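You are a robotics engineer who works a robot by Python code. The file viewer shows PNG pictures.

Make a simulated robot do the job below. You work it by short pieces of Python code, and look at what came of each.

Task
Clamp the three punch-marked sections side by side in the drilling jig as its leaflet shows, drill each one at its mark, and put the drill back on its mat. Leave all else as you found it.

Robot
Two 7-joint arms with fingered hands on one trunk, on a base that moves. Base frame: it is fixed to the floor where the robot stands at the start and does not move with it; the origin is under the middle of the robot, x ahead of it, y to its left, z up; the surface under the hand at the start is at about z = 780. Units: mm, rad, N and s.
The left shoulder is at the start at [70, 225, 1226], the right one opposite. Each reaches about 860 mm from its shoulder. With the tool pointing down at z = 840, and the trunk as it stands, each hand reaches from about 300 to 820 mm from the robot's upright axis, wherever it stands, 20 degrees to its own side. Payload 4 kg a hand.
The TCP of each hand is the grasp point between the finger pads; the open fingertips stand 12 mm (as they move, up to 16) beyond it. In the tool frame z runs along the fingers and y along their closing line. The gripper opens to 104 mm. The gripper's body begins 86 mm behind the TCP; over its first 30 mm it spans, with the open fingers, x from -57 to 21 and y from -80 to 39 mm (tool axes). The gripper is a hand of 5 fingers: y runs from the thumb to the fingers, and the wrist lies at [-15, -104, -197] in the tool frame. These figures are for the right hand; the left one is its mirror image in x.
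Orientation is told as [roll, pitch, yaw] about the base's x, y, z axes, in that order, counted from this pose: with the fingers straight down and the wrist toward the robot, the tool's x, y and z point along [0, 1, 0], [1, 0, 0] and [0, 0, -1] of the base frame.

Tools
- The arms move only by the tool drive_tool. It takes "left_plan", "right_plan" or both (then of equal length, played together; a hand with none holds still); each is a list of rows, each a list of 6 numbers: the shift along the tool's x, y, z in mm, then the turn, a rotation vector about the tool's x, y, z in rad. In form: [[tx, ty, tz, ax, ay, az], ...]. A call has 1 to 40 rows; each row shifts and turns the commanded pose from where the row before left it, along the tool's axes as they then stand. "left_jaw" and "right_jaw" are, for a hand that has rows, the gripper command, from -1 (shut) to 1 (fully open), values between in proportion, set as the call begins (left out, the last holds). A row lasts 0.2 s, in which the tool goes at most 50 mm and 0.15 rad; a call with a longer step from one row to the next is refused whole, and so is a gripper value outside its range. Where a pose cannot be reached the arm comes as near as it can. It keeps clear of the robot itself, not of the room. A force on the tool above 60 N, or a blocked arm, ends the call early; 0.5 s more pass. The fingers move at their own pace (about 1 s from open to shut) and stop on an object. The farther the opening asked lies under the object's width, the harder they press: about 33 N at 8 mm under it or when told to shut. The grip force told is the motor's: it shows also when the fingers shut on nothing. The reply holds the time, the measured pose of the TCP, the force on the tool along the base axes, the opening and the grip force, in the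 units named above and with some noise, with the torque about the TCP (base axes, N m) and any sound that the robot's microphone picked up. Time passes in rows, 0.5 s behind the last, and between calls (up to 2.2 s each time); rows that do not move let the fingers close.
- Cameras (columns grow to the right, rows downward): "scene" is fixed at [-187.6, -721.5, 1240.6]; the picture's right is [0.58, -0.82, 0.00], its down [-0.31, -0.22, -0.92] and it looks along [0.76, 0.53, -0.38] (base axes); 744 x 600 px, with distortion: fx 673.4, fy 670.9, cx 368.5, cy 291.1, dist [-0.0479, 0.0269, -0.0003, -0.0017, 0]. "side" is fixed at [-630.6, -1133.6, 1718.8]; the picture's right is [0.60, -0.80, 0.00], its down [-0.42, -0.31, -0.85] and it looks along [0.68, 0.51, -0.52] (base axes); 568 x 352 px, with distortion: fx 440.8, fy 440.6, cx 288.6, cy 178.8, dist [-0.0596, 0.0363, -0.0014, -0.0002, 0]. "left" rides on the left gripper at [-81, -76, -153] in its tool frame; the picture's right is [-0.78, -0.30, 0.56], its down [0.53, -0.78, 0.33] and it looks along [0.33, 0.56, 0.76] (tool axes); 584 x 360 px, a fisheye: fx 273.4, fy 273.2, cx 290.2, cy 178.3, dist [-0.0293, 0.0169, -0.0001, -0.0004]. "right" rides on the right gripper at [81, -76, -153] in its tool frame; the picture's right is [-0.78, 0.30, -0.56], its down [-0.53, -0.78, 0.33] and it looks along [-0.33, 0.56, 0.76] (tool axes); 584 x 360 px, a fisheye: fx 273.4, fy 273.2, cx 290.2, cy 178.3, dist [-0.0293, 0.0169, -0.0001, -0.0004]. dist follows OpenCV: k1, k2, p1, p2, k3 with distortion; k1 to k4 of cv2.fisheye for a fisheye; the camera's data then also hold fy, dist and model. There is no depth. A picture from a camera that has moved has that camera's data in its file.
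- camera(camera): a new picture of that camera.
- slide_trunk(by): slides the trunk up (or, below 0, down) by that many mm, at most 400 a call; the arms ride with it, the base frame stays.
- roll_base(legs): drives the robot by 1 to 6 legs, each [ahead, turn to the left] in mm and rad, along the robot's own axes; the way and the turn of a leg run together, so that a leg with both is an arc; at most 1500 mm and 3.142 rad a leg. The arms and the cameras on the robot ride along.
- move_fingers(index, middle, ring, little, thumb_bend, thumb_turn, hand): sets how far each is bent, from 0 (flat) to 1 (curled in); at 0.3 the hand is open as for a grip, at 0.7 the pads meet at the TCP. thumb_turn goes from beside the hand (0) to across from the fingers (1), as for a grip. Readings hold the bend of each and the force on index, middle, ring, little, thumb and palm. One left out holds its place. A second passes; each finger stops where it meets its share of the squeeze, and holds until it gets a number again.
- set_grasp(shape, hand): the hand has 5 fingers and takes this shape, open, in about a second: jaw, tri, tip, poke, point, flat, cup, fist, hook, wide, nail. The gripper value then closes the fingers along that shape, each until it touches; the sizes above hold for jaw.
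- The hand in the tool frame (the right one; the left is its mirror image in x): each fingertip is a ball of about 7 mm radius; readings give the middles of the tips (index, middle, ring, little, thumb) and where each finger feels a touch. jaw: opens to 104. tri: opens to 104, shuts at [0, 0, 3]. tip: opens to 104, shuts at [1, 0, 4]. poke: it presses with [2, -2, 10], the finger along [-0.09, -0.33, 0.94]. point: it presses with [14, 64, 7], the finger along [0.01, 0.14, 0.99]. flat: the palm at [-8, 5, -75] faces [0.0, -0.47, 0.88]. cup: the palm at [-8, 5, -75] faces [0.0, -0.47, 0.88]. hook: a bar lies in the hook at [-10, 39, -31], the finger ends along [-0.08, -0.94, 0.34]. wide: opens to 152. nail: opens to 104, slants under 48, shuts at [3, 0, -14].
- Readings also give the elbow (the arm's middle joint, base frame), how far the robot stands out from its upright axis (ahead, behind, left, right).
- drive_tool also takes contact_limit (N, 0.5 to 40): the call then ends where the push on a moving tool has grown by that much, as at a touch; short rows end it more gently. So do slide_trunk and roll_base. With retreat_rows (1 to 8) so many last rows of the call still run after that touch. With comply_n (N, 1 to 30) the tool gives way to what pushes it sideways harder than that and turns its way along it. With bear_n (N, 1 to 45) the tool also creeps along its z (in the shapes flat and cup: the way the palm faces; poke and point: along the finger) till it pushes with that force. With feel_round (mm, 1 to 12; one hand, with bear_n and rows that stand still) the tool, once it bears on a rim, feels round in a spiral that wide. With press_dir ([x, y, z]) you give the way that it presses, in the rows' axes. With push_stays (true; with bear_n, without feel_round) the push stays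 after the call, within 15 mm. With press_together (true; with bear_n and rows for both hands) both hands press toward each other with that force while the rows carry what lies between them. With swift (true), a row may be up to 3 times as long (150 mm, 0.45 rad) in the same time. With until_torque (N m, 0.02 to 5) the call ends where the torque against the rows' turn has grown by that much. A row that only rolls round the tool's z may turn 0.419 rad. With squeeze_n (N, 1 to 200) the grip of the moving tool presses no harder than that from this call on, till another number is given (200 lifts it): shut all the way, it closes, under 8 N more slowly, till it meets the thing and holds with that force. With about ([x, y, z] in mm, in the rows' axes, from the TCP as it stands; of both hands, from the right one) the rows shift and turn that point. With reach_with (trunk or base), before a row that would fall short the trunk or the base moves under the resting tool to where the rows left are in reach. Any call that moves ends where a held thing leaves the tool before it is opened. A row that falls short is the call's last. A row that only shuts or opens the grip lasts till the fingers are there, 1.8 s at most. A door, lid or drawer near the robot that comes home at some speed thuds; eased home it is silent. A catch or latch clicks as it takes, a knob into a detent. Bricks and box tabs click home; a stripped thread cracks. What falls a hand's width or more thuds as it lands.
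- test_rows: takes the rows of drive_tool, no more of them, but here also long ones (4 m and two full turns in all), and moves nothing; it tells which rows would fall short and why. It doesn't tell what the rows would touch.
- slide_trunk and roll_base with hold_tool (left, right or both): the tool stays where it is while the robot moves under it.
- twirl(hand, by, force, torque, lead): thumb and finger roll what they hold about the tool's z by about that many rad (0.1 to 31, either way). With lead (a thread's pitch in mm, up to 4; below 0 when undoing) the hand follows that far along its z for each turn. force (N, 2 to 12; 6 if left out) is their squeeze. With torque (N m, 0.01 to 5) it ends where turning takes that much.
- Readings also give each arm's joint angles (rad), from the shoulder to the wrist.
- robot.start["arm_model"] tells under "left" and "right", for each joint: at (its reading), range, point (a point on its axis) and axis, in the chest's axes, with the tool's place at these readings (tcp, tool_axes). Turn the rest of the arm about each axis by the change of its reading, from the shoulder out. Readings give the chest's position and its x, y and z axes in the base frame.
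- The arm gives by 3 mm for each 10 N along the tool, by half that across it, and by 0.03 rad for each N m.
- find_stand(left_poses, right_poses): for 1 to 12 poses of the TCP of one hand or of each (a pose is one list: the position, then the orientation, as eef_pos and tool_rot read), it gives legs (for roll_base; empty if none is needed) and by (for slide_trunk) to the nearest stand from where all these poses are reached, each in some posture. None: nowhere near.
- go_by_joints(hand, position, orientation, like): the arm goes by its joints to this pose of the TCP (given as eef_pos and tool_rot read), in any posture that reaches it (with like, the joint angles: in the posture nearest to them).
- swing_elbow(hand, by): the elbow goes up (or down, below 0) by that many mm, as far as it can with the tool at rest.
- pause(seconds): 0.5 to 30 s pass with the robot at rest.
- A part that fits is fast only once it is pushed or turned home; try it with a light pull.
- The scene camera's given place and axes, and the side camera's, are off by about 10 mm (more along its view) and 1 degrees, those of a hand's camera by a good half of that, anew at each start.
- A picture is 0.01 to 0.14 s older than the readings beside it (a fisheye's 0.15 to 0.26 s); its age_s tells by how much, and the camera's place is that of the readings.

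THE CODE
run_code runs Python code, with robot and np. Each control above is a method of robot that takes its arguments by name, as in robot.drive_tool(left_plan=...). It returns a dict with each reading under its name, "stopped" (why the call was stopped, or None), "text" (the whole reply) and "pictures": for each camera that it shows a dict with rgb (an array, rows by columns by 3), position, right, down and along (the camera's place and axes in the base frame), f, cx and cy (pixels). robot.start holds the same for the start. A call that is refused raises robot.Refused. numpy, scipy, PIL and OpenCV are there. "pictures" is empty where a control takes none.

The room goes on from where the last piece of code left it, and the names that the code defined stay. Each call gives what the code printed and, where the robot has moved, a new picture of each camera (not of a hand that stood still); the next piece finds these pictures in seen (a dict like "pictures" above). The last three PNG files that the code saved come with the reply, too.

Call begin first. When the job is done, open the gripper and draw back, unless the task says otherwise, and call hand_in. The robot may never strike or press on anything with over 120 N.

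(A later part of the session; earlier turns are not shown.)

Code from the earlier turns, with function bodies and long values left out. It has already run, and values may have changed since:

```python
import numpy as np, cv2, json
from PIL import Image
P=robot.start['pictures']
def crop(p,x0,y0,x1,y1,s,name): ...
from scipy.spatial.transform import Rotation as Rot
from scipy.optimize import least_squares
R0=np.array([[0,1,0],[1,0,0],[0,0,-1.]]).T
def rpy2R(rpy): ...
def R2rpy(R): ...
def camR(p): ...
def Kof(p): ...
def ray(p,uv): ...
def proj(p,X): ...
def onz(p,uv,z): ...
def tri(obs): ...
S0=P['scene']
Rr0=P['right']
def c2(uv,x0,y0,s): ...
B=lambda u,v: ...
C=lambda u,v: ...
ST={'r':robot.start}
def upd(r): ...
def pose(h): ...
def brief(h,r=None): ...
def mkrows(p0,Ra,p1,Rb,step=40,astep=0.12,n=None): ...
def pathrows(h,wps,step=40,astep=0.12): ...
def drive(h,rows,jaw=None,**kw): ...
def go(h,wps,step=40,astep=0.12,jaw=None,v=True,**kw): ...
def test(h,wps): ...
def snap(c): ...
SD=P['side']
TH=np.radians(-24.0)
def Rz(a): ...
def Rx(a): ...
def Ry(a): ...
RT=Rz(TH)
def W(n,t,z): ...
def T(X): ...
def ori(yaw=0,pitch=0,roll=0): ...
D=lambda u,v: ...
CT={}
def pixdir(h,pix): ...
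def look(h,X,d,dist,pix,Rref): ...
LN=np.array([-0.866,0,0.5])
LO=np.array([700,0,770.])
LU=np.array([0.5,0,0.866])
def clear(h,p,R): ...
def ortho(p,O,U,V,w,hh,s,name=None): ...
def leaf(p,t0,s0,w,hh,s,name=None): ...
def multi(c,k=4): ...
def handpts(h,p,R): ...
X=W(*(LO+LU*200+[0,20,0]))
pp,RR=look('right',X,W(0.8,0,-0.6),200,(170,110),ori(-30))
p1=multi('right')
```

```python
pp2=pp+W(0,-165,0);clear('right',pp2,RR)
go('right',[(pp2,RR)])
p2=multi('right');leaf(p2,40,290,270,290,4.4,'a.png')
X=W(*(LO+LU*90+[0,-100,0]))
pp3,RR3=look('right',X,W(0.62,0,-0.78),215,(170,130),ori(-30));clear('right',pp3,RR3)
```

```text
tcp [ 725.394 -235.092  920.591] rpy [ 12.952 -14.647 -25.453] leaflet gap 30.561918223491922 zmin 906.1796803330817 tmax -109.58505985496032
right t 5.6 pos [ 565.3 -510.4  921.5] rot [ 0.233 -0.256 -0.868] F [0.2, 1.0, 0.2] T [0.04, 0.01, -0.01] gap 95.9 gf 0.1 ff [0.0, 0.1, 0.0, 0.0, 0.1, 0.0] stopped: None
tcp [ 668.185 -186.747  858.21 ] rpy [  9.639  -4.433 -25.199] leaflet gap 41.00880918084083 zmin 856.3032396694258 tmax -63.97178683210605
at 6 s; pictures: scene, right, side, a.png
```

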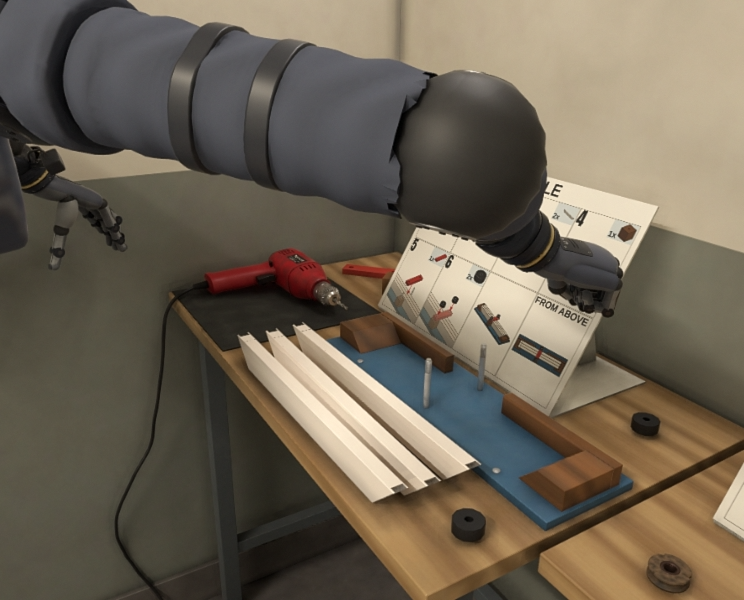

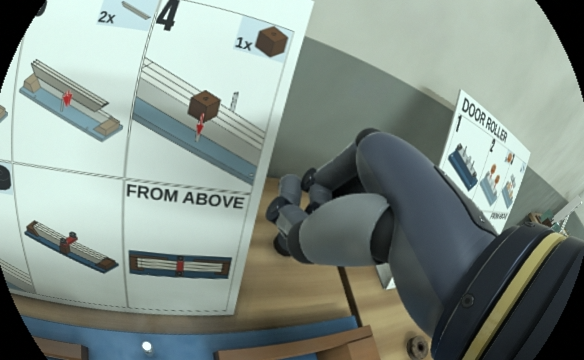

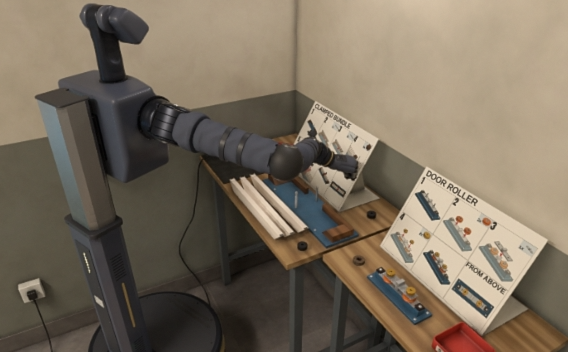

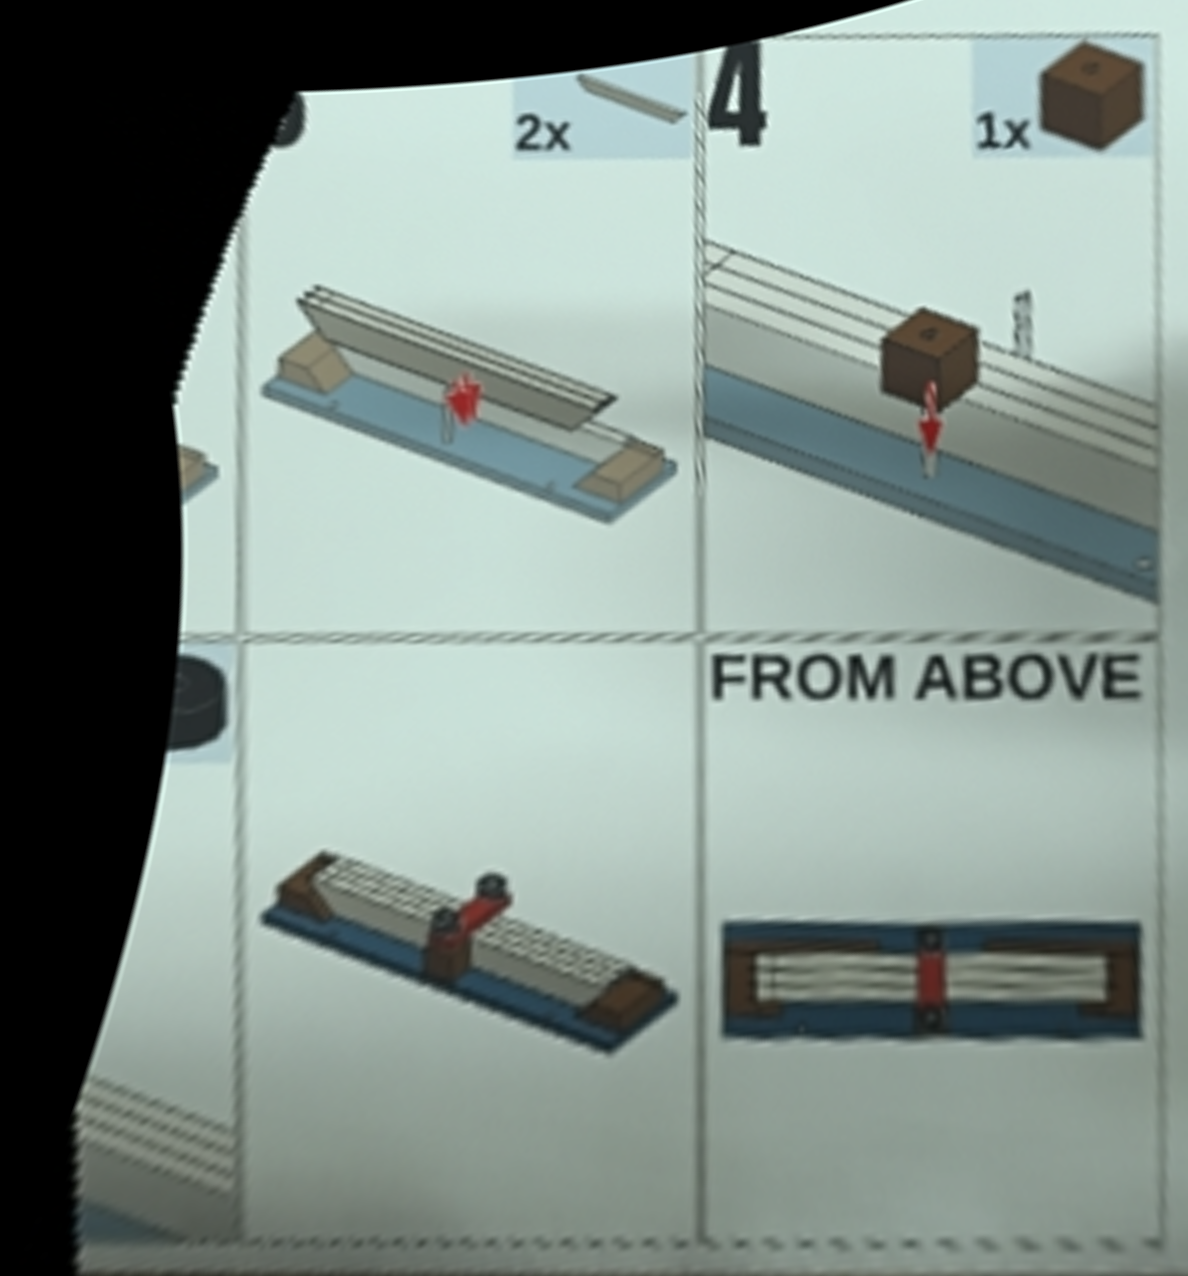

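```python
VIEWS=[('right',p1),('right',p2)]
def top(p,n1,t1,w,hh,z,s,name=None,grid=0):
    im=ortho(p,W(n1,t1,z),W(0,-1,0),W(-1,0,0),w,hh,s).copy()
    if grid:
        for t in np.arange(np.floor(t1/grid)*grid,t1-w,-grid):
            u=int(round((t1-t)*s-.5));cv2.line(im,(u,0),(u,10),(255,255,0),1);cv2.putText(im,'%d'%t,(u-14,24),0,0.42,(255,255,0),1)
            for n in np.arange(np.floor(n1/grid)*grid,n1-hh,-grid):
                v=int(round((n1-n)*s-.5));cv2.circle(im,(u,v),1,(255,0,255),-1)
        for n in np.arange(np.floor(n1/grid)*grid,n1-hh,-grid):
            v=int(round((n1-n)*s-.5));cv2.line(im,(0,v),(10,v),(255,255,0),1);cv2.putText(im,'%d'%n,(12,v+4),0,0.42,(255,255,0),1)
    if name: Image.fromarray(im).save(name)
    return im
pp,RR=look('right',W(480,0,800),W(0.15,0,-1),260,(170,170),ori(0));clear('right',pp,RR)
go('right',[(W(600,-200,970),None),(pp,RR)])
p3=multi('right');VIEWS.append(('right',p3));top(p3,720,250,550,350,815,2.6,'a.png',50)
```

```text
tcp [475.279 -88.395 893.457] rpy [-2.639 14.948 -0.728] leaflet gap 219.2125769192157 zmin 893.2179005049346 tmax 26.351167245754336
right t 8.4 pos [ 396.8 -276.3  891.6] rot [-0.052  0.256 -0.427] F [-0.3, 0.3, 0.7] T [-0.02, 0.0, -0.02] gap 95.9 gf 0.1 ff [0.0, 0.1, 0.0, 0.0, 0.0, 0.1] stopped: None
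at 8 s; pictures: scene, right, side, a.png
```

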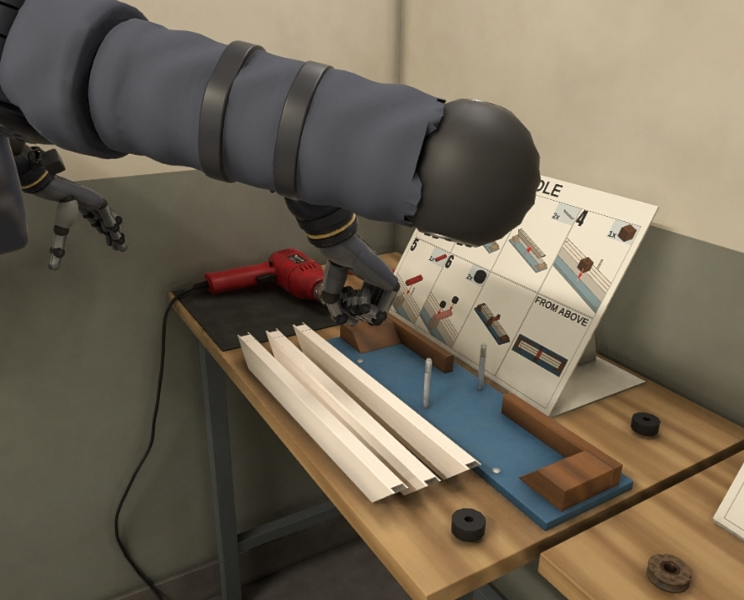

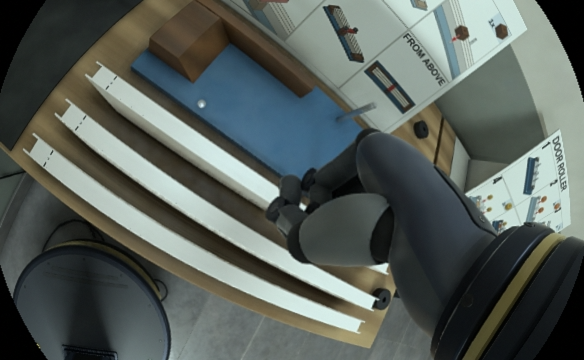

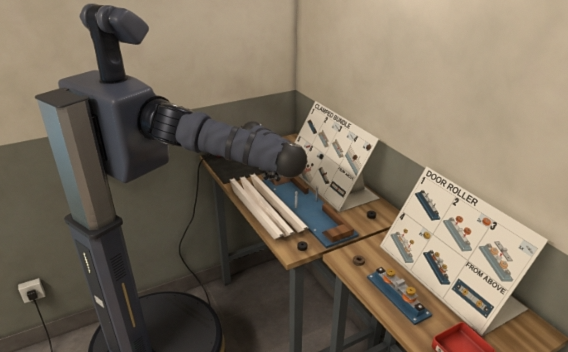

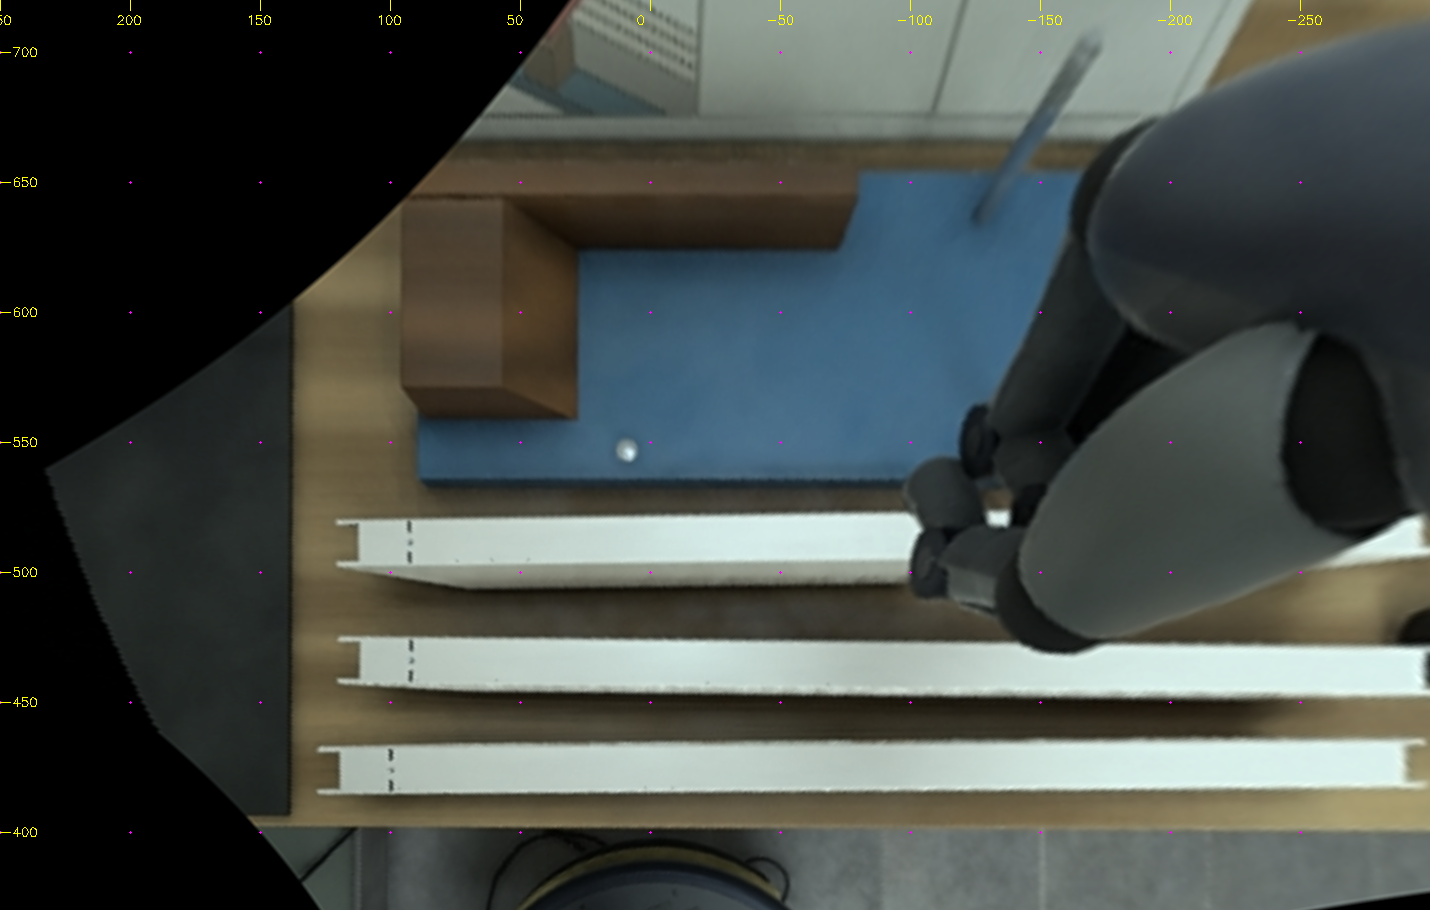

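```python
go('right',[(np.array([420,-230,1000.]),rpy2R([0,0,0]))])
go('left',[(np.array([400,150,980.]),rpy2R([0,0,0]))])
r=ST['r'];print(r['left_elbow'],r['right_elbow'],r['stands out'])
r=upd(robot.swing_elbow(hand='left',by=-100));print(r['left_elbow'],r['stands out'],r['left_joint angles'],r['stopped'])
```

```text
right t 9.8 pos [ 419.7 -228.9 1000.8] rot [ 0.007  0.002 -0.003] F [-0.3, -0.3, -1.2] T [0.0, 0.01, -0.01] gap 95.9 gf 0.0 ff [0.1, 0.0, 0.0, 0.0, 0.0, 0.0] stopped: None
left t 10.6 pos [389.4 197.2 930.1] rot [0.001 0.    0.001] F [0.0, 1.2, -0.1] T [0.0, 0.0, -0.03] gap 103.7 gf 0.0 ff [0.0, 0.0, 0.0, 0.0, 0.0, 0.0] stopped: None
[107.2, 380.4, 940.7] [192.5, -529.3, 1188.0] [465.0, 270.0, 453.0, 594.0]
[87.2, 283.4, 899.8] [466.0, 270.0, 343.0, 595.0] [-0.014, 0.19, -0.141, 2.512, 0.065, -1.831, 0.246] None
at 12 s; pictures: scene, right, left, side
```

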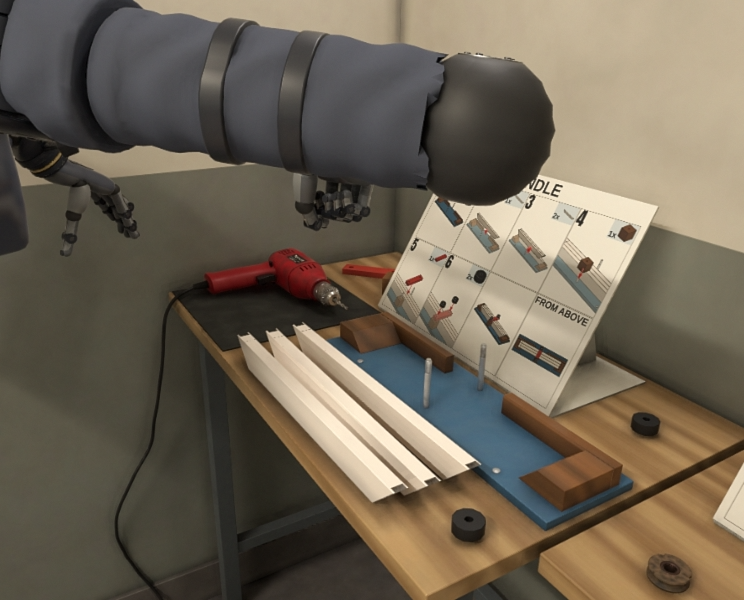

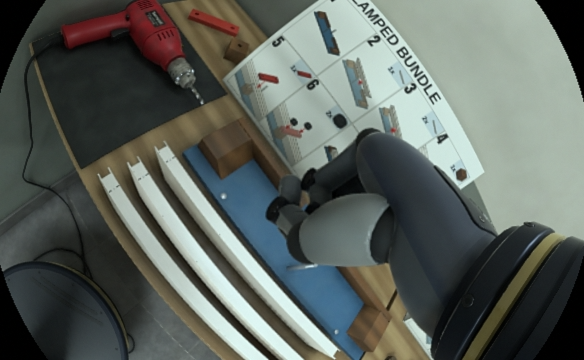

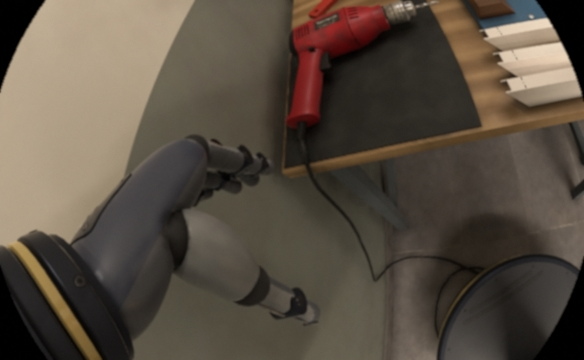

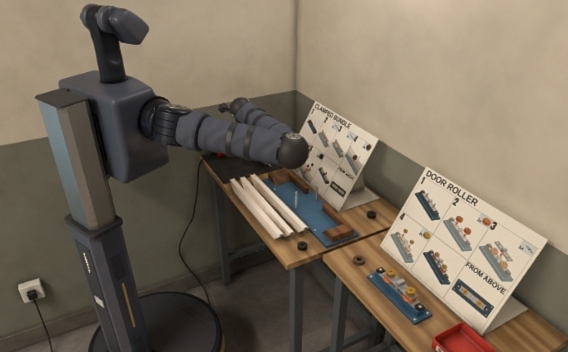

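```python
KNOWN=set(robot.start.keys())
def extra(r=None):
    r=r or ST['r']
    for l in r['text'].split('\n'):
        if l.split(':')[0] not in KNOWN and 'joints allow' not in l: print('   >>',l)
def brief(h,r=None):
    r=r or ST['r']
    R=rpy2R(r[h+'_tool_rot'])
    print(h,'t',r['time'],'ntz',T(r[h+'_eef_pos']).round(1),'rpy',np.degrees(Rot.from_matrix(RT.T@R@R0.T).as_euler('xyz')).round(1),'F',T(r[h+'_force']).round(1),'Tq',T(r[h+'_torque']).round(2),'gap',r[h+'_finger_gap'],'gf',r[h+'_gripper_force'],'ff',r[h+'_finger forces'],'elb',T(r[h+'_elbow']).round(0),'stopped:',r['stopped']); extra(r)
p4=multi('right');VIEWS.append(('right',p4));p5=multi('left');VIEWS.append(('left',p5))
r=upd(robot.swing_elbow(hand='right',by=-130));brief('right');print(r['stands out'],r['right_joint angles'])
r=upd(robot.roll_base(legs=[[-100,0],[0,-0.77],[130,0],[0,0.351]]));brief('right');brief('left');print(r['robot x, y, heading'],r['chest position'],r['chest axes'],T(r['chest position']))
```

```text
right t 13.2 ntz [ 478.9  -38.6 1001.4] rpy [ 0.4  0.2 23.8] F [ 0.5 -0.6 -0.1] Tq [ 0.    0.   -0.02] gap 95.9 gf 0.2 ff [0.1, 0.1, 0.1, 0.0, 0.0, 0.0] elb [ 367. -373. 1066.] stopped: None
[466.0, 270.0, 344.0, 567.0] [0.522, 0.967, -0.501, 2.47, 0.73, -1.702, 0.97]
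right t 19.0 ntz [ 451.9 -317.4 1001.4] rpy [ 0.2  0.2 -0.6] F [-0.7 -0.5 -0.1] Tq [ 0.   -0.01 -0.02] gap 95.9 gf 0.1 ff [0.0, 0.0, 0.0, 0.0, 0.0, 0.0] elb [ 215. -578. 1065.] stopped: None
left t 19.0 ntz [422.7 107.3 929.2] rpy [-0.1  0.1 -0.4] F [-0.2 -0.3  0.5] Tq [-0.03 -0.01 -0.02] gap 103.7 gf 0.2 ff [0.0, 0.1, 0.0, 0.0, 0.0, 0.1] elb [122. 197. 902.] stopped: None
[-7.5, -93.0, -0.424] [-6.3, -92.4, 1225.4] [[0.9114, -0.4116, 0.0001], [0.4116, 0.9114, 0.0003], [-0.0002, -0.0002, 1.0]] [  31.827  -86.974 1225.4  ]
at 19 s; pictures: scene, right, left, side
```

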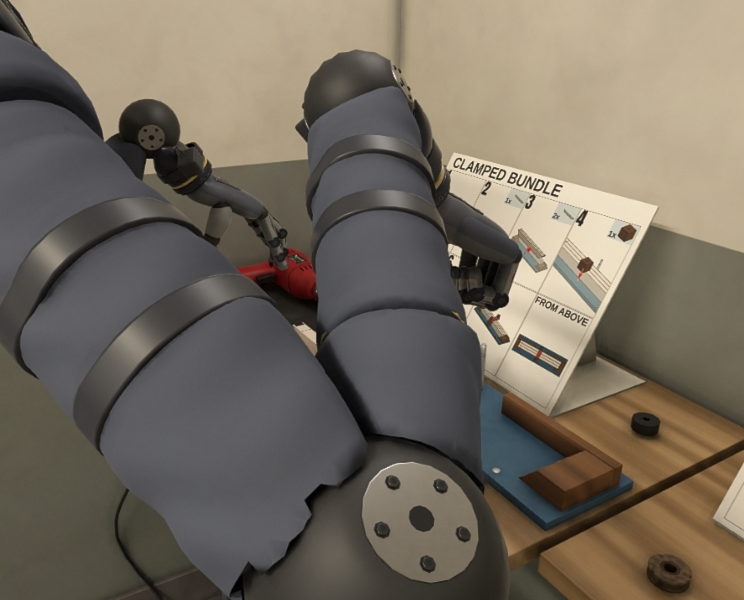

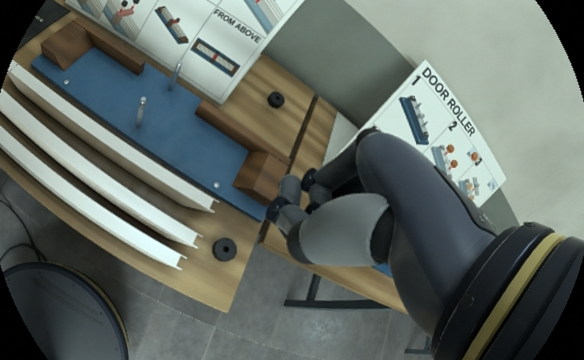

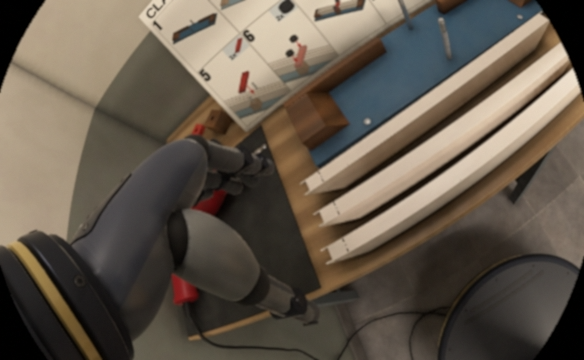

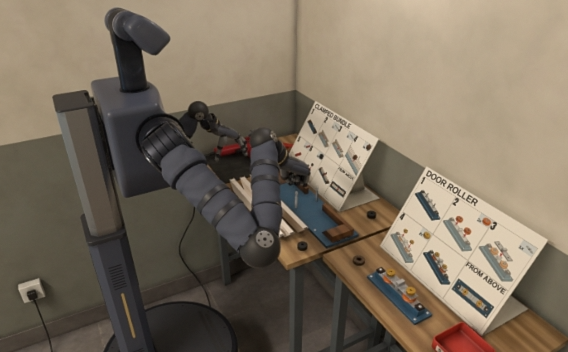

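```python
VIEWS.append(('right',multi('right')));VIEWS.append(('left',multi('left')))
def tst(h,wps,full=False):
    r=robot.test_rows(**{h+'_plan':pathrows(h,wps,200,0.6)}); print('   test:',r['text'] if full else '\n'.join(l for l in r['text'].split('\n') if 'fingertips at' not in l)); return r
RP=[(W(600,-260,920),ori(0,0,0)),(W(650,-280,930),ori(-40,-10,5)),(W(560,-150,950),ori(-45,0,10)),(W(620,-130,920),ori(20,10,-10)),(W(600,-60,930),ori(0,10,0)),(W(560,-200,1000),ori(35,-10,0)),(W(560,-330,930),ori(10,15,0))]
for q,Q in RP: clear('right',q,Q)
tst('right',RP);
```

```text
tcp [ 600. -260.  920.] rpy [0. 0. 0.] leaflet gap 132.09400000000002 zmin 932.0000000000005 tmax -154.00000000000003
tcp [ 650. -280.  930.] rpy [  5. -10. -40.] leaflet gap 146.55899918005304 zmin 927.764782139314 tmax -126.23348709412006
tcp [ 560. -150.  950.] rpy [ 10.   0. -45.] leaflet gap 178.86395839216647 zmin 951.7460987314649 tmax -20.484444534265197
tcp [ 620. -130.  920.] rpy [-10.  10.  20.] leaflet gap 99.24675140231919 zmin 919.7302984338124 tmax -10.720732691002889
tcp [600. -60. 930.] rpy [ 0. 10.  0.] leaflet gap 132.17792293513494 zmin 934.6981177518028 tmax 46.00000000000001
tcp [ 560. -200. 1000.] rpy [  0. -10.  35.] leaflet gap 189.7342904325792 zmin 1002.7879877974666 tmax -154.7267362744183
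tcp [ 560. -330.  930.] rpy [ 0. 15. 10.] leaflet gap 299.35859460405584 zmin 930.979529066266 tmax -226.16473733112502
   test: every row is in reach
at 19 s; pictures: scene, side
```

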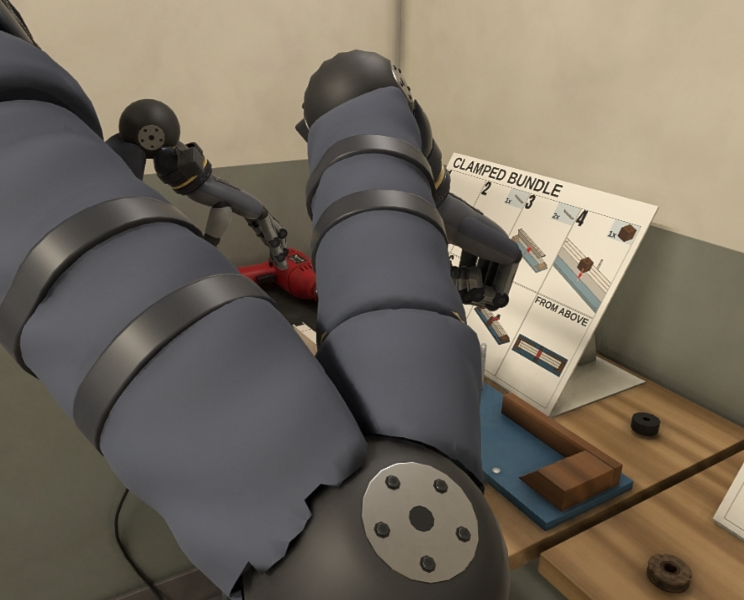

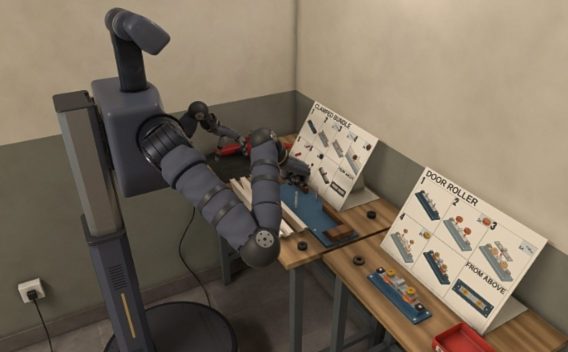

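```python
def settle(s=0.5): return upd(robot.pause(seconds=s))
def shot(c,k=3,keep=True):
    settle(); p=multi(c,k)
    if keep: VIEWS.append((c,p))
    return p
def sheet(ims,name,cols=2,s=1):
    ims=[np.array(i['rgb'] if isinstance(i,dict) else i) for i in ims]
    h=max(i.shape[0] for i in ims);w=max(i.shape[1] for i in ims);rows=(len(ims)+cols-1)//cols
    out=np.zeros((h*rows,w*cols,3),np.uint8)
    for k,i in enumerate(ims): out[k//cols*h:k//cols*h+i.shape[0],k%cols*w:k%cols*w+i.shape[1]]=i
    if s!=1: out=cv2.resize(out,None,fx=s,fy=s,interpolation=cv2.INTER_CUBIC)
    Image.fromarray(out).save(name)
ims=[]
for q,Q in RP:
    r=go('right',[(q,Q)])
    if r['stopped']:break
    ims.append(shot('right'))
sheet(ims,'a.png',3)
```

```text
right t 20.4 ntz [ 601.3 -259.6  918.9] rpy [-0.   0.3  0.1] F [-0.1 -1.2  0.2] Tq [-0.02  0.04  0.04] gap 95.9 gf 0.1 ff [0.0, 0.1, 0.1, 0.1, 0.0, 0.0] elb [ 292. -487. 1020.] stopped: None
right t 22.5 ntz [ 648.1 -280.7  930.7] rpy [  4.8 -10.  -40.2] F [ 0.2 -0.2 -0.4] Tq [-0.04  0.01 -0.02] gap 95.9 gf 0.0 ff [0.1, 0.1, 0.1, 0.0, 0.1, 0.0] elb [ 314. -425. 1003.] stopped: None
right t 24.2 ntz [ 560.2 -150.4  951. ] rpy [ 10.    0.1 -44.6] F [ 0.3  0.3 -0.3] Tq [ 0.03 -0.01 -0.05] gap 95.9 gf 0.1 ff [0.0, 0.0, 0.0, 0.1, 0.0, 0.0] elb [ 279. -282.  950.] stopped: None
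right t 27.3 ntz [ 619.6 -130.6  919. ] rpy [-10.    9.9  19.9] F [-0.1  0.9  0.4] Tq [-0.    0.03  0.01] gap 95.9 gf 0.1 ff [0.0, 0.0, 0.0, 0.0, 0.1, 0.0] elb [ 366. -367. 1035.] stopped: None
right t 29.0 ntz [602.3 -59.3 930.7] rpy [ 0.   9.7 -0. ] F [ 0.2 -0.2  0.4] Tq [ 0.   -0.03  0.01] gap 95.9 gf 0.0 ff [0.0, 0.0, 0.0, 0.1, 0.0, 0.1] elb [ 371. -318. 1034.] stopped: None
right t 31.2 ntz [ 558.2 -200.2 1000. ] rpy [ -0.1 -10.   34.9] F [-0.  -0.2 -0.3] Tq [ 0.03 -0.03  0.02] gap 95.9 gf 0.0 ff [0.0, 0.0, 0.0, 0.0, 0.1, 0.0] elb [ 285. -517. 1042.] stopped: None
right t 33.5 ntz [ 562.5 -328.2  929.3] rpy [ 0.4 15.2 10.5] F [0.2 0.2 1.1] Tq [-0.01 -0.01 -0.02] gap 95.9 gf 0.1 ff [0.0, 0.1, 0.1, 0.1, 0.1, 0.1] elb [ 280. -535. 1057.] stopped: None
at 34 s; pictures: scene, right, side, a.png
```

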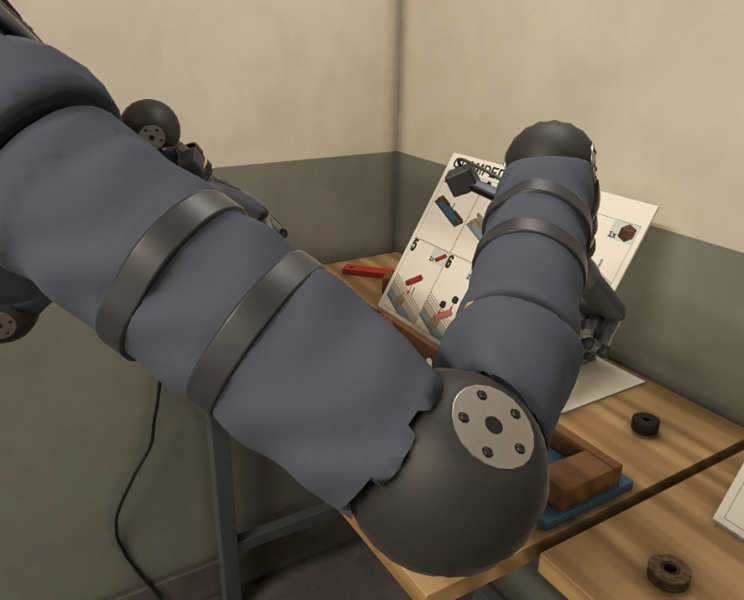

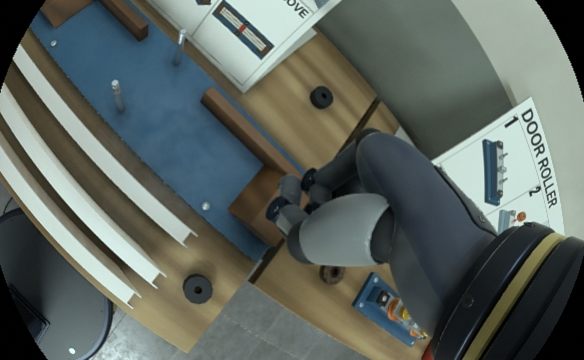

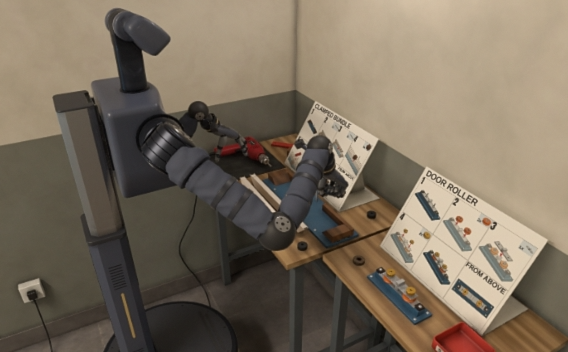

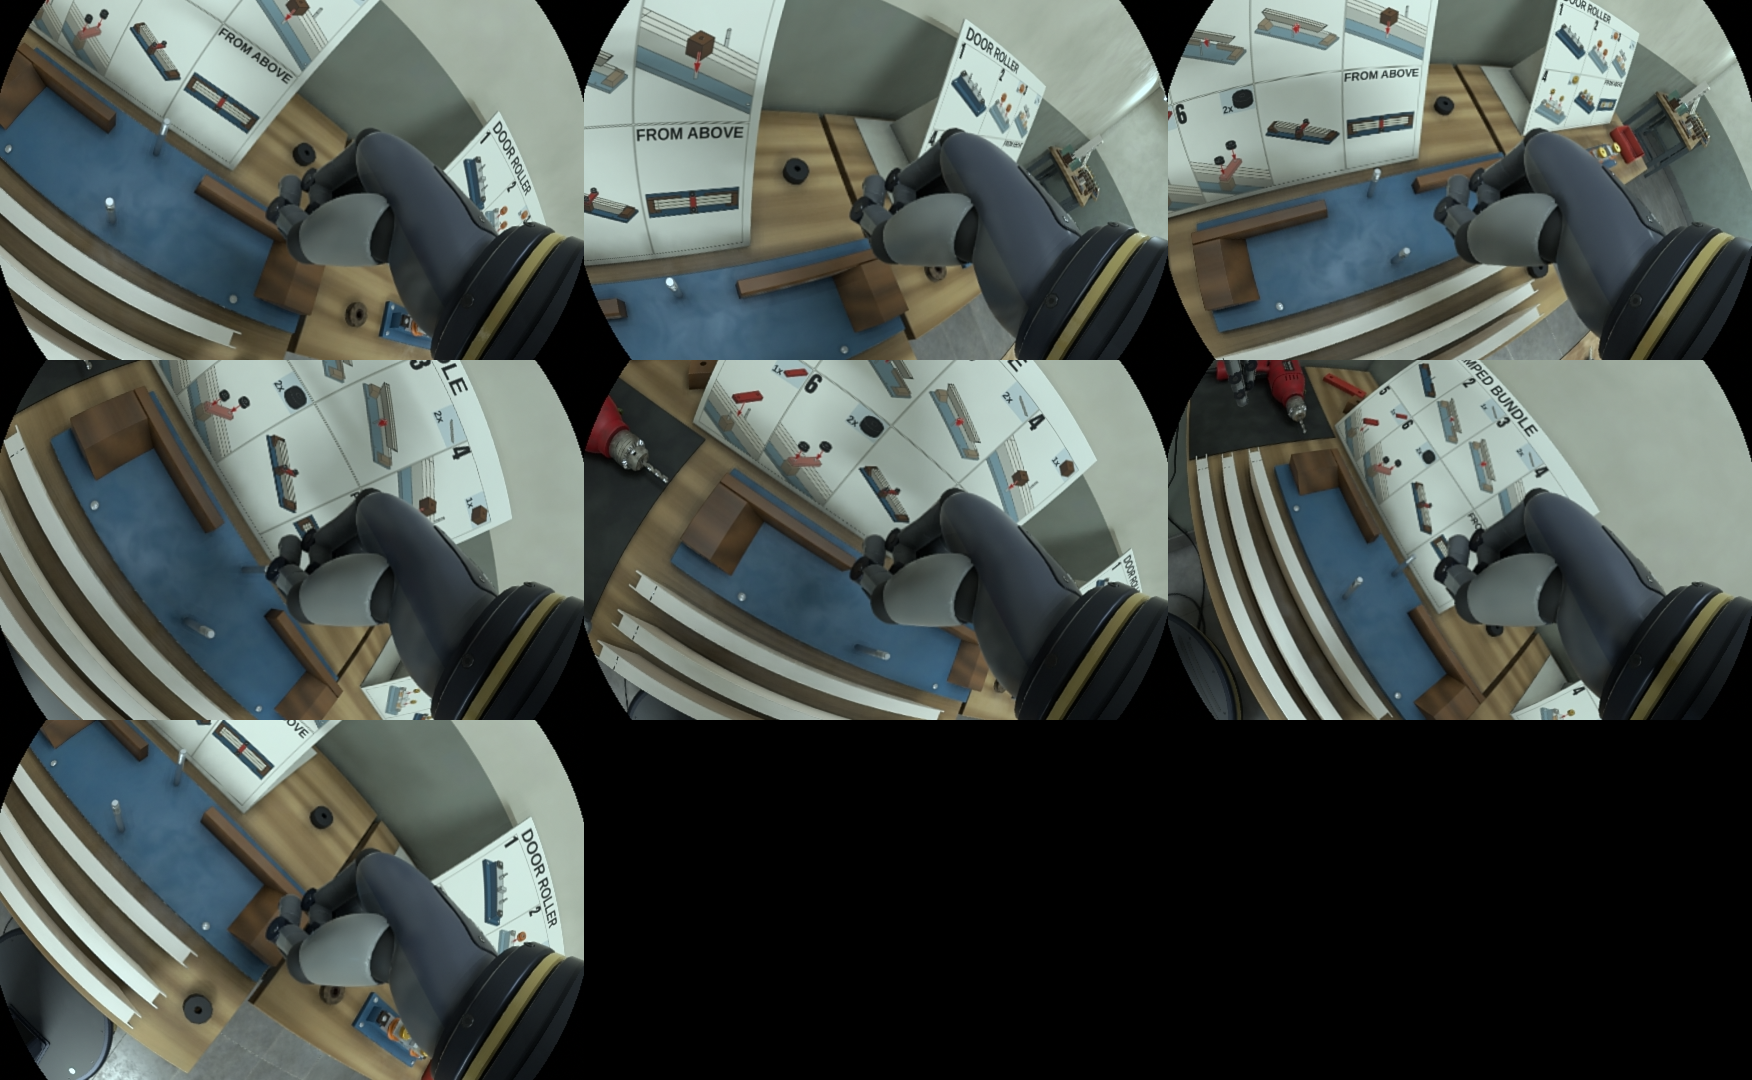

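```python
upd(robot.set_grasp(shape='fist',hand='left'))
LP=[(W(600,150,930),ori(0)),(W(640,170,940),ori(40,-10,-5)),(W(560,60,950),ori(45,0,-10)),(W(600,-40,930),ori(0,10,0)),(W(620,30,920),ori(-20,10,10)),(W(580,110,980),ori(-30,-10,0))]
for q,Q in LP: clear('left',q,Q)
tst('left',LP)
ims=[]
for q,Q in LP:
    r=go('left',[(q,Q)])
    if r['stopped'] or T(r['left_elbow'])[1]>330:break
    ims.append(shot('left'))
sheet(ims,'a.png',3)
```

```text
tcp [600. 150. 930.] rpy [0. 0. 0.] leaflet gap 137.09400000000002 zmin 942.0000000000005 tmax 210.00000000000006
tcp [640. 170. 940.] rpy [ -5. -10.  40.] leaflet gap 107.53524820210247 zmin 937.764782139314 tmax 240.24650646724325
tcp [560.  60. 950.] rpy [-10.   0.  45.] leaflet gap 178.86395839216647 zmin 951.7460987314649 tmax 145.22013067920713
tcp [600. -40. 930.] rpy [ 0. 10.  0.] leaflet gap 132.17792293513494 zmin 934.6981177518028 tmax 20.000000000000004
tcp [620.  30. 920.] rpy [ 10.  10. -20.] leaflet gap 99.24675140231929 zmin 919.7302984338124 tmax 101.39994412682167
tcp [580. 110. 980.] rpy [ -0. -10. -30.] leaflet gap 164.55547181995288 zmin 982.7879877974666 tmax 256.34113132417446
   test: every row is in reach
left t 37.2 ntz [598.9 152.9 929.7] rpy [-0.1  0.1 -0.4] F [ 0.3  0.5 -0.7] Tq [-0.02 -0.02  0.01] gap 0.0 gf 0.1 ff [0.0, 0.1, 0.0, 0.0, 0.0, 0.1] elb [252. 221. 941.] stopped: None
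left t 39.3 ntz [641.4 166.  940.9] rpy [ -5.1 -10.   40.2] F [-0.4  0.2  0.1] Tq [-0.02 -0.04 -0.01] gap 0.0 gf 0.0 ff [0.0, 0.0, 0.1, 0.0, 0.0, 0.1] elb [275. 206. 950.] stopped: None
left t 41.1 ntz [559.2  59.8 949.2] rpy [-9.9 -0.5 45.1] F [ 0.8 -0.6 -0.3] Tq [-0.02  0.01 -0.01] gap 0.0 gf 0.0 ff [0.0, 0.0, 0.0, 0.0, 0.1, 0.0] elb [259. 157. 935.] stopped: None
left t 43.4 ntz [600.1 -38.7 930.1] rpy [ 0.1 10.  -0.1] F [ 0.3 -0.3  0.4] Tq [-0.01  0.03  0.  ] gap 0.0 gf 0.1 ff [0.0, 0.0, 0.1, 0.0, 0.0, 0.1] elb [ 347.  182. 1005.] stopped: None
left t 45.0 ntz [619.9  30.2 920.8] rpy [  9.7  10.3 -20.1] F [-0.2 -0.2 -0.3] Tq [ 0.04  0.03 -0.02] gap 0.0 gf 0.1 ff [0.0, 0.1, 0.1, 0.0, 0.1, 0.0] elb [ 343.  240. 1021.] stopped: None
left t 47.4 ntz [581.  110.6 977.8] rpy [ -0.  -10.1 -30.2] F [-0.4  0.2 -0.1] Tq [-0.02  0.   -0.02] gap 0.0 gf 0.0 ff [0.0, 0.0, 0.1, 0.0, 0.0, 0.0] elb [ 241.  359. 1018.] stopped: None
at 47 s; pictures: scene, left, side, a.png
```

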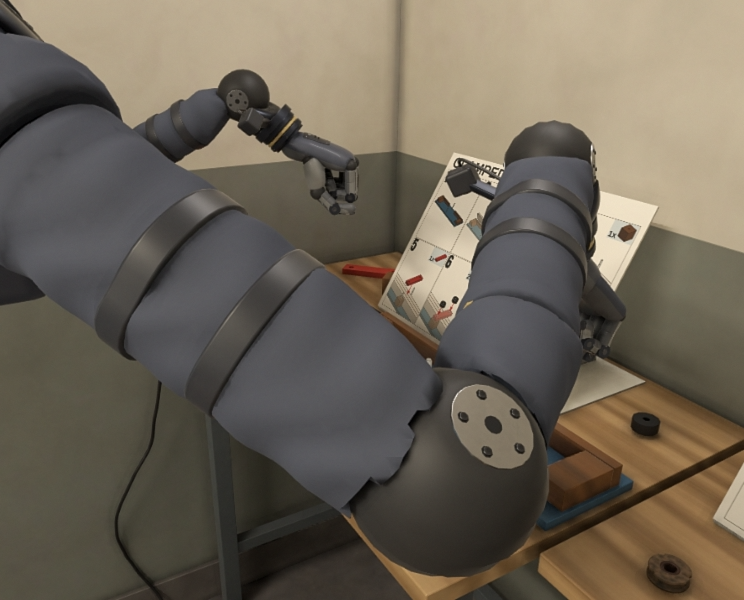

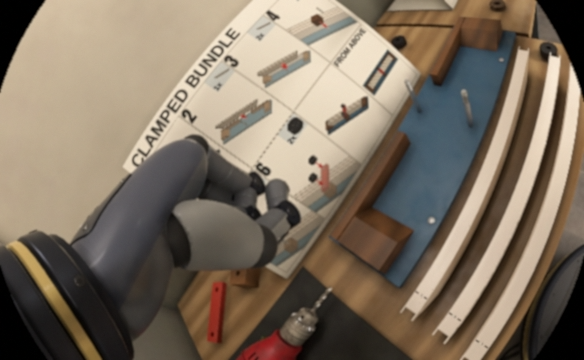

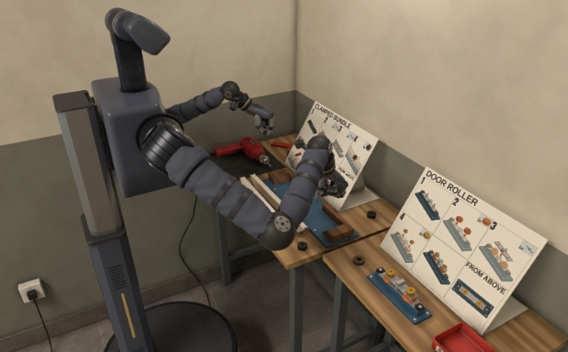

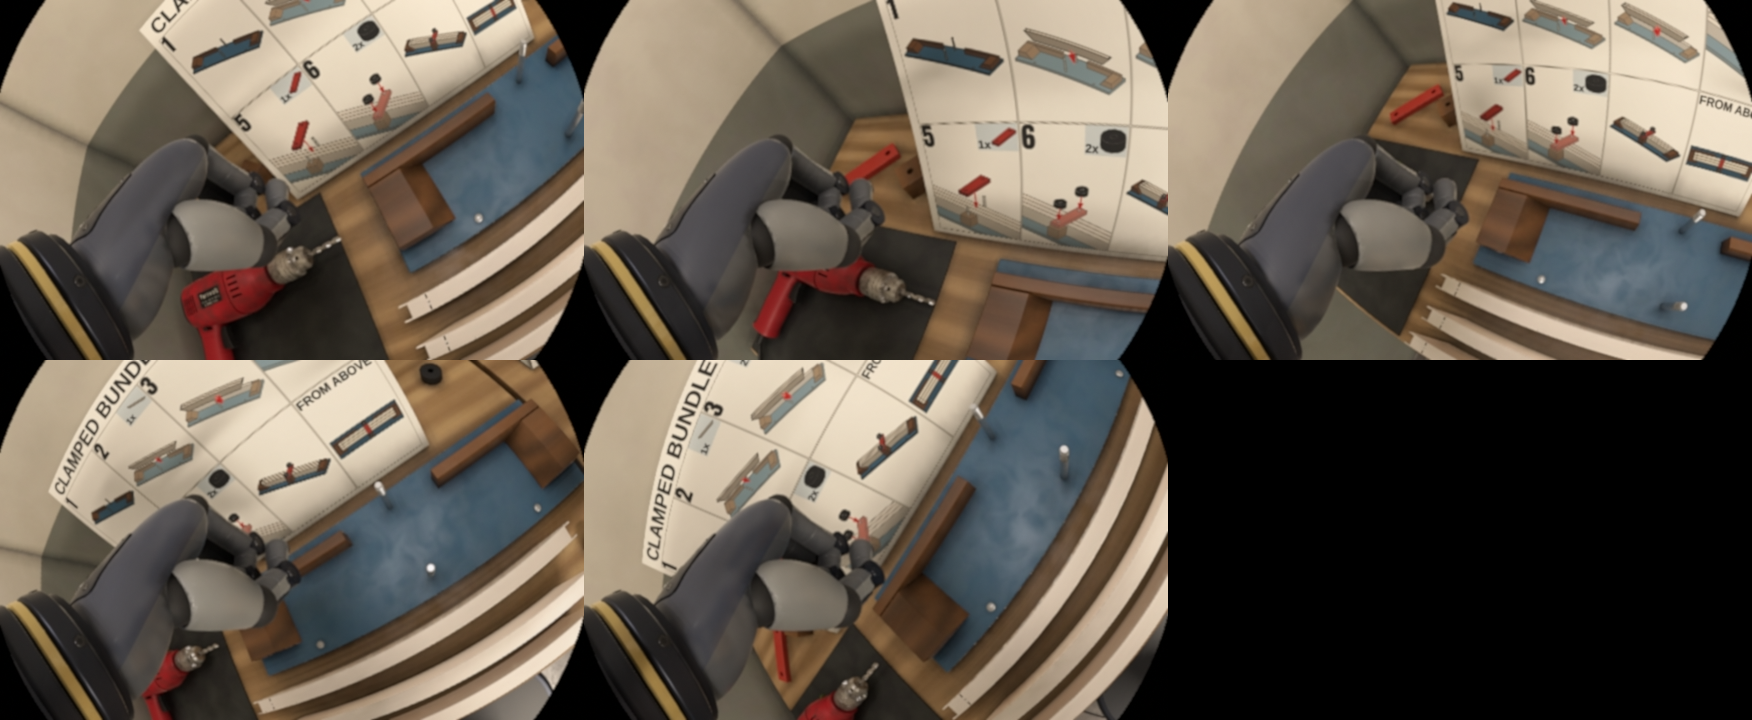

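```python
VIEWS.append(('left',multi('left')))
sc=multi('scene')
ALL=[('scene',S0)]+VIEWS
CAL={c:np.zeros(6) for c in('left','right','scene','side')}
def fix(c,p,d=None):
    d=CAL[c] if d is None else d
    q=dict(p);M=camR(p);q['position']=p['position']+M@d[:3];M=M@Rot.from_rotvec(d[3:]).as_matrix()
    q['right'],q['down'],q['along']=M[:,0],M[:,1],M[:,2];return q
def handmask(c):
    m=np.zeros((360,584),np.uint8);cv2.circle(m,(290,178),288,255,-1)
    m[:3]=0;m[-3:]=0;m[:,:3]=0;m[:,-3:]=0
    poly=np.array([[255,210],[280,165],[350,122],[390,122],[500,222],[584,215],[584,360],[425,360],[385,272],[290,272]])
    if c=='left': poly[:,0]=580-poly[:,0]
    cv2.fillPoly(m,[poly],0);return m
PL=dict(O=W(*(LO+LU*310+np.array([0,205,0]))),U=W(0,-1,0),V=W(*(-LU)))
s=2.0
def lo(c,p):
    q=fix(c,p);im=ortho(q,PL['O'],PL['U'],PL['V'],440,320,s)
    q2=dict(q);q2['rgb']=handmask(c) if c in('left','right') else np.full(p['rgb'].shape[:2],255,np.uint8)
    m=ortho(q2,PL['O'],PL['U'],PL['V'],440,320,s)>250
    g=cv2.GaussianBlur(cv2.cvtColor(im,cv2.COLOR_RGB2GRAY).astype(np.float32),(0,0),1.6)
    return g,m,q
def subpix(r):
    y,x=np.unravel_index(r.argmax(),r.shape)
    if y in(0,r.shape[0]-1) or x in(0,r.shape[1]-1): return None
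    dx=.5*(r[y,x-1]-r[y,x+1])/(r[y,x-1]-2*r[y,x]+r[y,x+1]);dy=.5*(r[y-1,x]-r[y+1,x])/(r[y-1,x]-2*r[y,x]+r[y+1,x])
    return x+dx,y+dy,r[y,x]
def matches(sr):
    O=[lo(c,p) for c,p in ALL]; g0=O[0][0]; hw=22
    pts=cv2.goodFeaturesToTrack(g0,70,0.03,35,blockSize=15).reshape(-1,2).astype(int)
    obs=[];X0=[]
    for (x,y) in pts:
        if min(x,y)<hw+sr or x>880-hw-sr-1 or y>640-hw-sr-1: continue
        tp=g0[y-hw:y+hw+1,x-hw:x+hw+1];oo=[]
        for i,(g,m,q) in enumerate(O):
            r=cv2.matchTemplate(g[y-hw-sr:y+hw+sr+1,x-hw-sr:x+hw+sr+1],tp,cv2.TM_CCOEFF_NORMED);a=subpix(r)
            if a is None or a[2]<0.88: continue
            xx,yy=x-sr+a[0],y-sr+a[1]
            if not m[int(yy)-hw:int(yy)+hw,int(xx)-hw:int(xx)+hw].all(): continue
            X=PL['O']+PL['U']*(xx+.5)/s+PL['V']*(yy+.5)/s; oo.append((i,proj(q,X)[0]))
        if len(oo)>=4:
            obs+=[(i,len(X0),uv) for i,uv in oo];X0.append(PL['O']+PL['U']*(x+.5)/s+PL['V']*(y+.5)/s)
    return obs,np.array(X0)
def BA(obs,X0,perview=False):
    cams=['left','right','scene'];nv=len(ALL)
    by={i:([j for a,j,_ in obs if a==i],np.array([uv for a,_,uv in obs if a==i])) for i in set(o[0] for o in obs)}
    def res(x,split=False):
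        X=x[18:].reshape(-1,3);out=[]
        for i,(js,uv) in by.items():
            c,p=ALL[i];k=cams.index(c);out.append((proj(fix(c,p,x[6*k:6*k+6]),X[js])-uv).ravel())
        if split: return dict(zip(by,out))
        return np.concatenate(out+[x[:18]/np.tile([20,20,20,.05,.05,.05],3)])
    x0=np.r_[np.concatenate([CAL[c] for c in cams]),X0.ravel()]
    o=least_squares(res,x0,loss='soft_l1',f_scale=0.5,x_scale='jac',max_nfev=30)
    for k,c in enumerate(cams):CAL[c]=o.x[6*k:6*k+6]
    for i,e in res(o.x,True).items(): print(i,ALL[i][0],len(e)//2,'mean',e.reshape(-1,2).mean(0).round(2),'sd',e.reshape(-1,2).std(0).round(2))
    print(CAL);return o.x[18:].reshape(-1,3)
obs,X0=matches(36);print(len(obs),len(X0));XL=BA(obs,X0)
```

```text
166 22
0 scene 22 mean [-0.    0.01] sd [0.07 0.17]
1 right 12 mean [ 0.6  -0.17] sd [0.24 0.07]
2 right 10 mean [-0.48  0.11] sd [0.18 0.28]
4 right 7 mean [ 0.45 -0.43] sd [0.16 0.03]
6 right 10 mean [-0.15 -0.07] sd [0.06 0.03]
7 left 1 mean [-7.8  -6.13] sd [0. 0.]
8 right 12 mean [0.37 0.99] sd [0.24 0.11]
9 right 7 mean [-0.2  -0.95] sd [0.07 0.08]
10 right 17 mean [-0.1   0.08] sd [0.22 0.09]
11 right 9 mean [ 0.1  -0.52] sd [0.19 0.19]
12 right 14 mean [-0.43 -0.26] sd [0.27 0.14]
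13 right 12 mean [ 0.02 -0.47] sd [0.06 0.06]
14 right 1 mean [ 0.12 -0.79] sd [0. 0.]
16 left 13 mean [-0.05 -0.02] sd [0.16 0.21]
17 left 19 mean [0.06 0.03] sd [0.14 0.11]
{'left': array([ 6.879, -6.697, -5.095, -0.002,  0.011,  0.012]), 'right': array([ 3.561, -0.492, -1.855,  0.003, -0.003,  0.012]), 'scene': array([-0.133, -9.905, -6.131,  0.013,  0.005, -0.004]), 'side': array([0., 0., 0., 0., 0., 0.])}
at 47 s; pictures: none, as the robot has not moved
```

```python
def replane(XL):
    c=XL.mean(0);u,s_,vt=np.linalg.svd(XL-c);nn=vt[2];print('plane sd',s_[2]/np.sqrt(len(XL)),T(nn),T(c))
    PL['O']=PL['O']-nn*((PL['O']-c)@nn)
    PL['U']=PL['U']-nn*(PL['U']@nn);PL['U']/=np.linalg.norm(PL['U'])
    V=np.cross(nn,PL['U']);PL['V']=V*np.sign(V@PL['V'])
replane(XL)
O=[lo(c,p) for c,p in ALL]
sheet([np.repeat((cv2.resize(g*m,None,fx=.4,fy=.4))[...,None],3,2).astype(np.uint8) for g,m,q in O],'a.png',5)
print([(i,c) for i,(c,p) in enumerate(ALL)])
```

```text
plane sd 0.26889941022699154 [-0.866  0.009  0.5  ] [744.168 -21.506 866.461]
[(0, 'scene'), (1, 'right'), (2, 'right'), (3, 'right'), (4, 'right'), (5, 'left'), (6, 'right'), (7, 'left'), (8, 'right'), (9, 'right'), (10, 'right'), (11, 'right'), (12, 'right'), (13, 'right'), (14, 'right'), (15, 'left'), (16, 'left'), (17, 'left'), (18, 'left'), (19, 'left'), (20, 'left')]
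at 47 s; pictures: a.png
```

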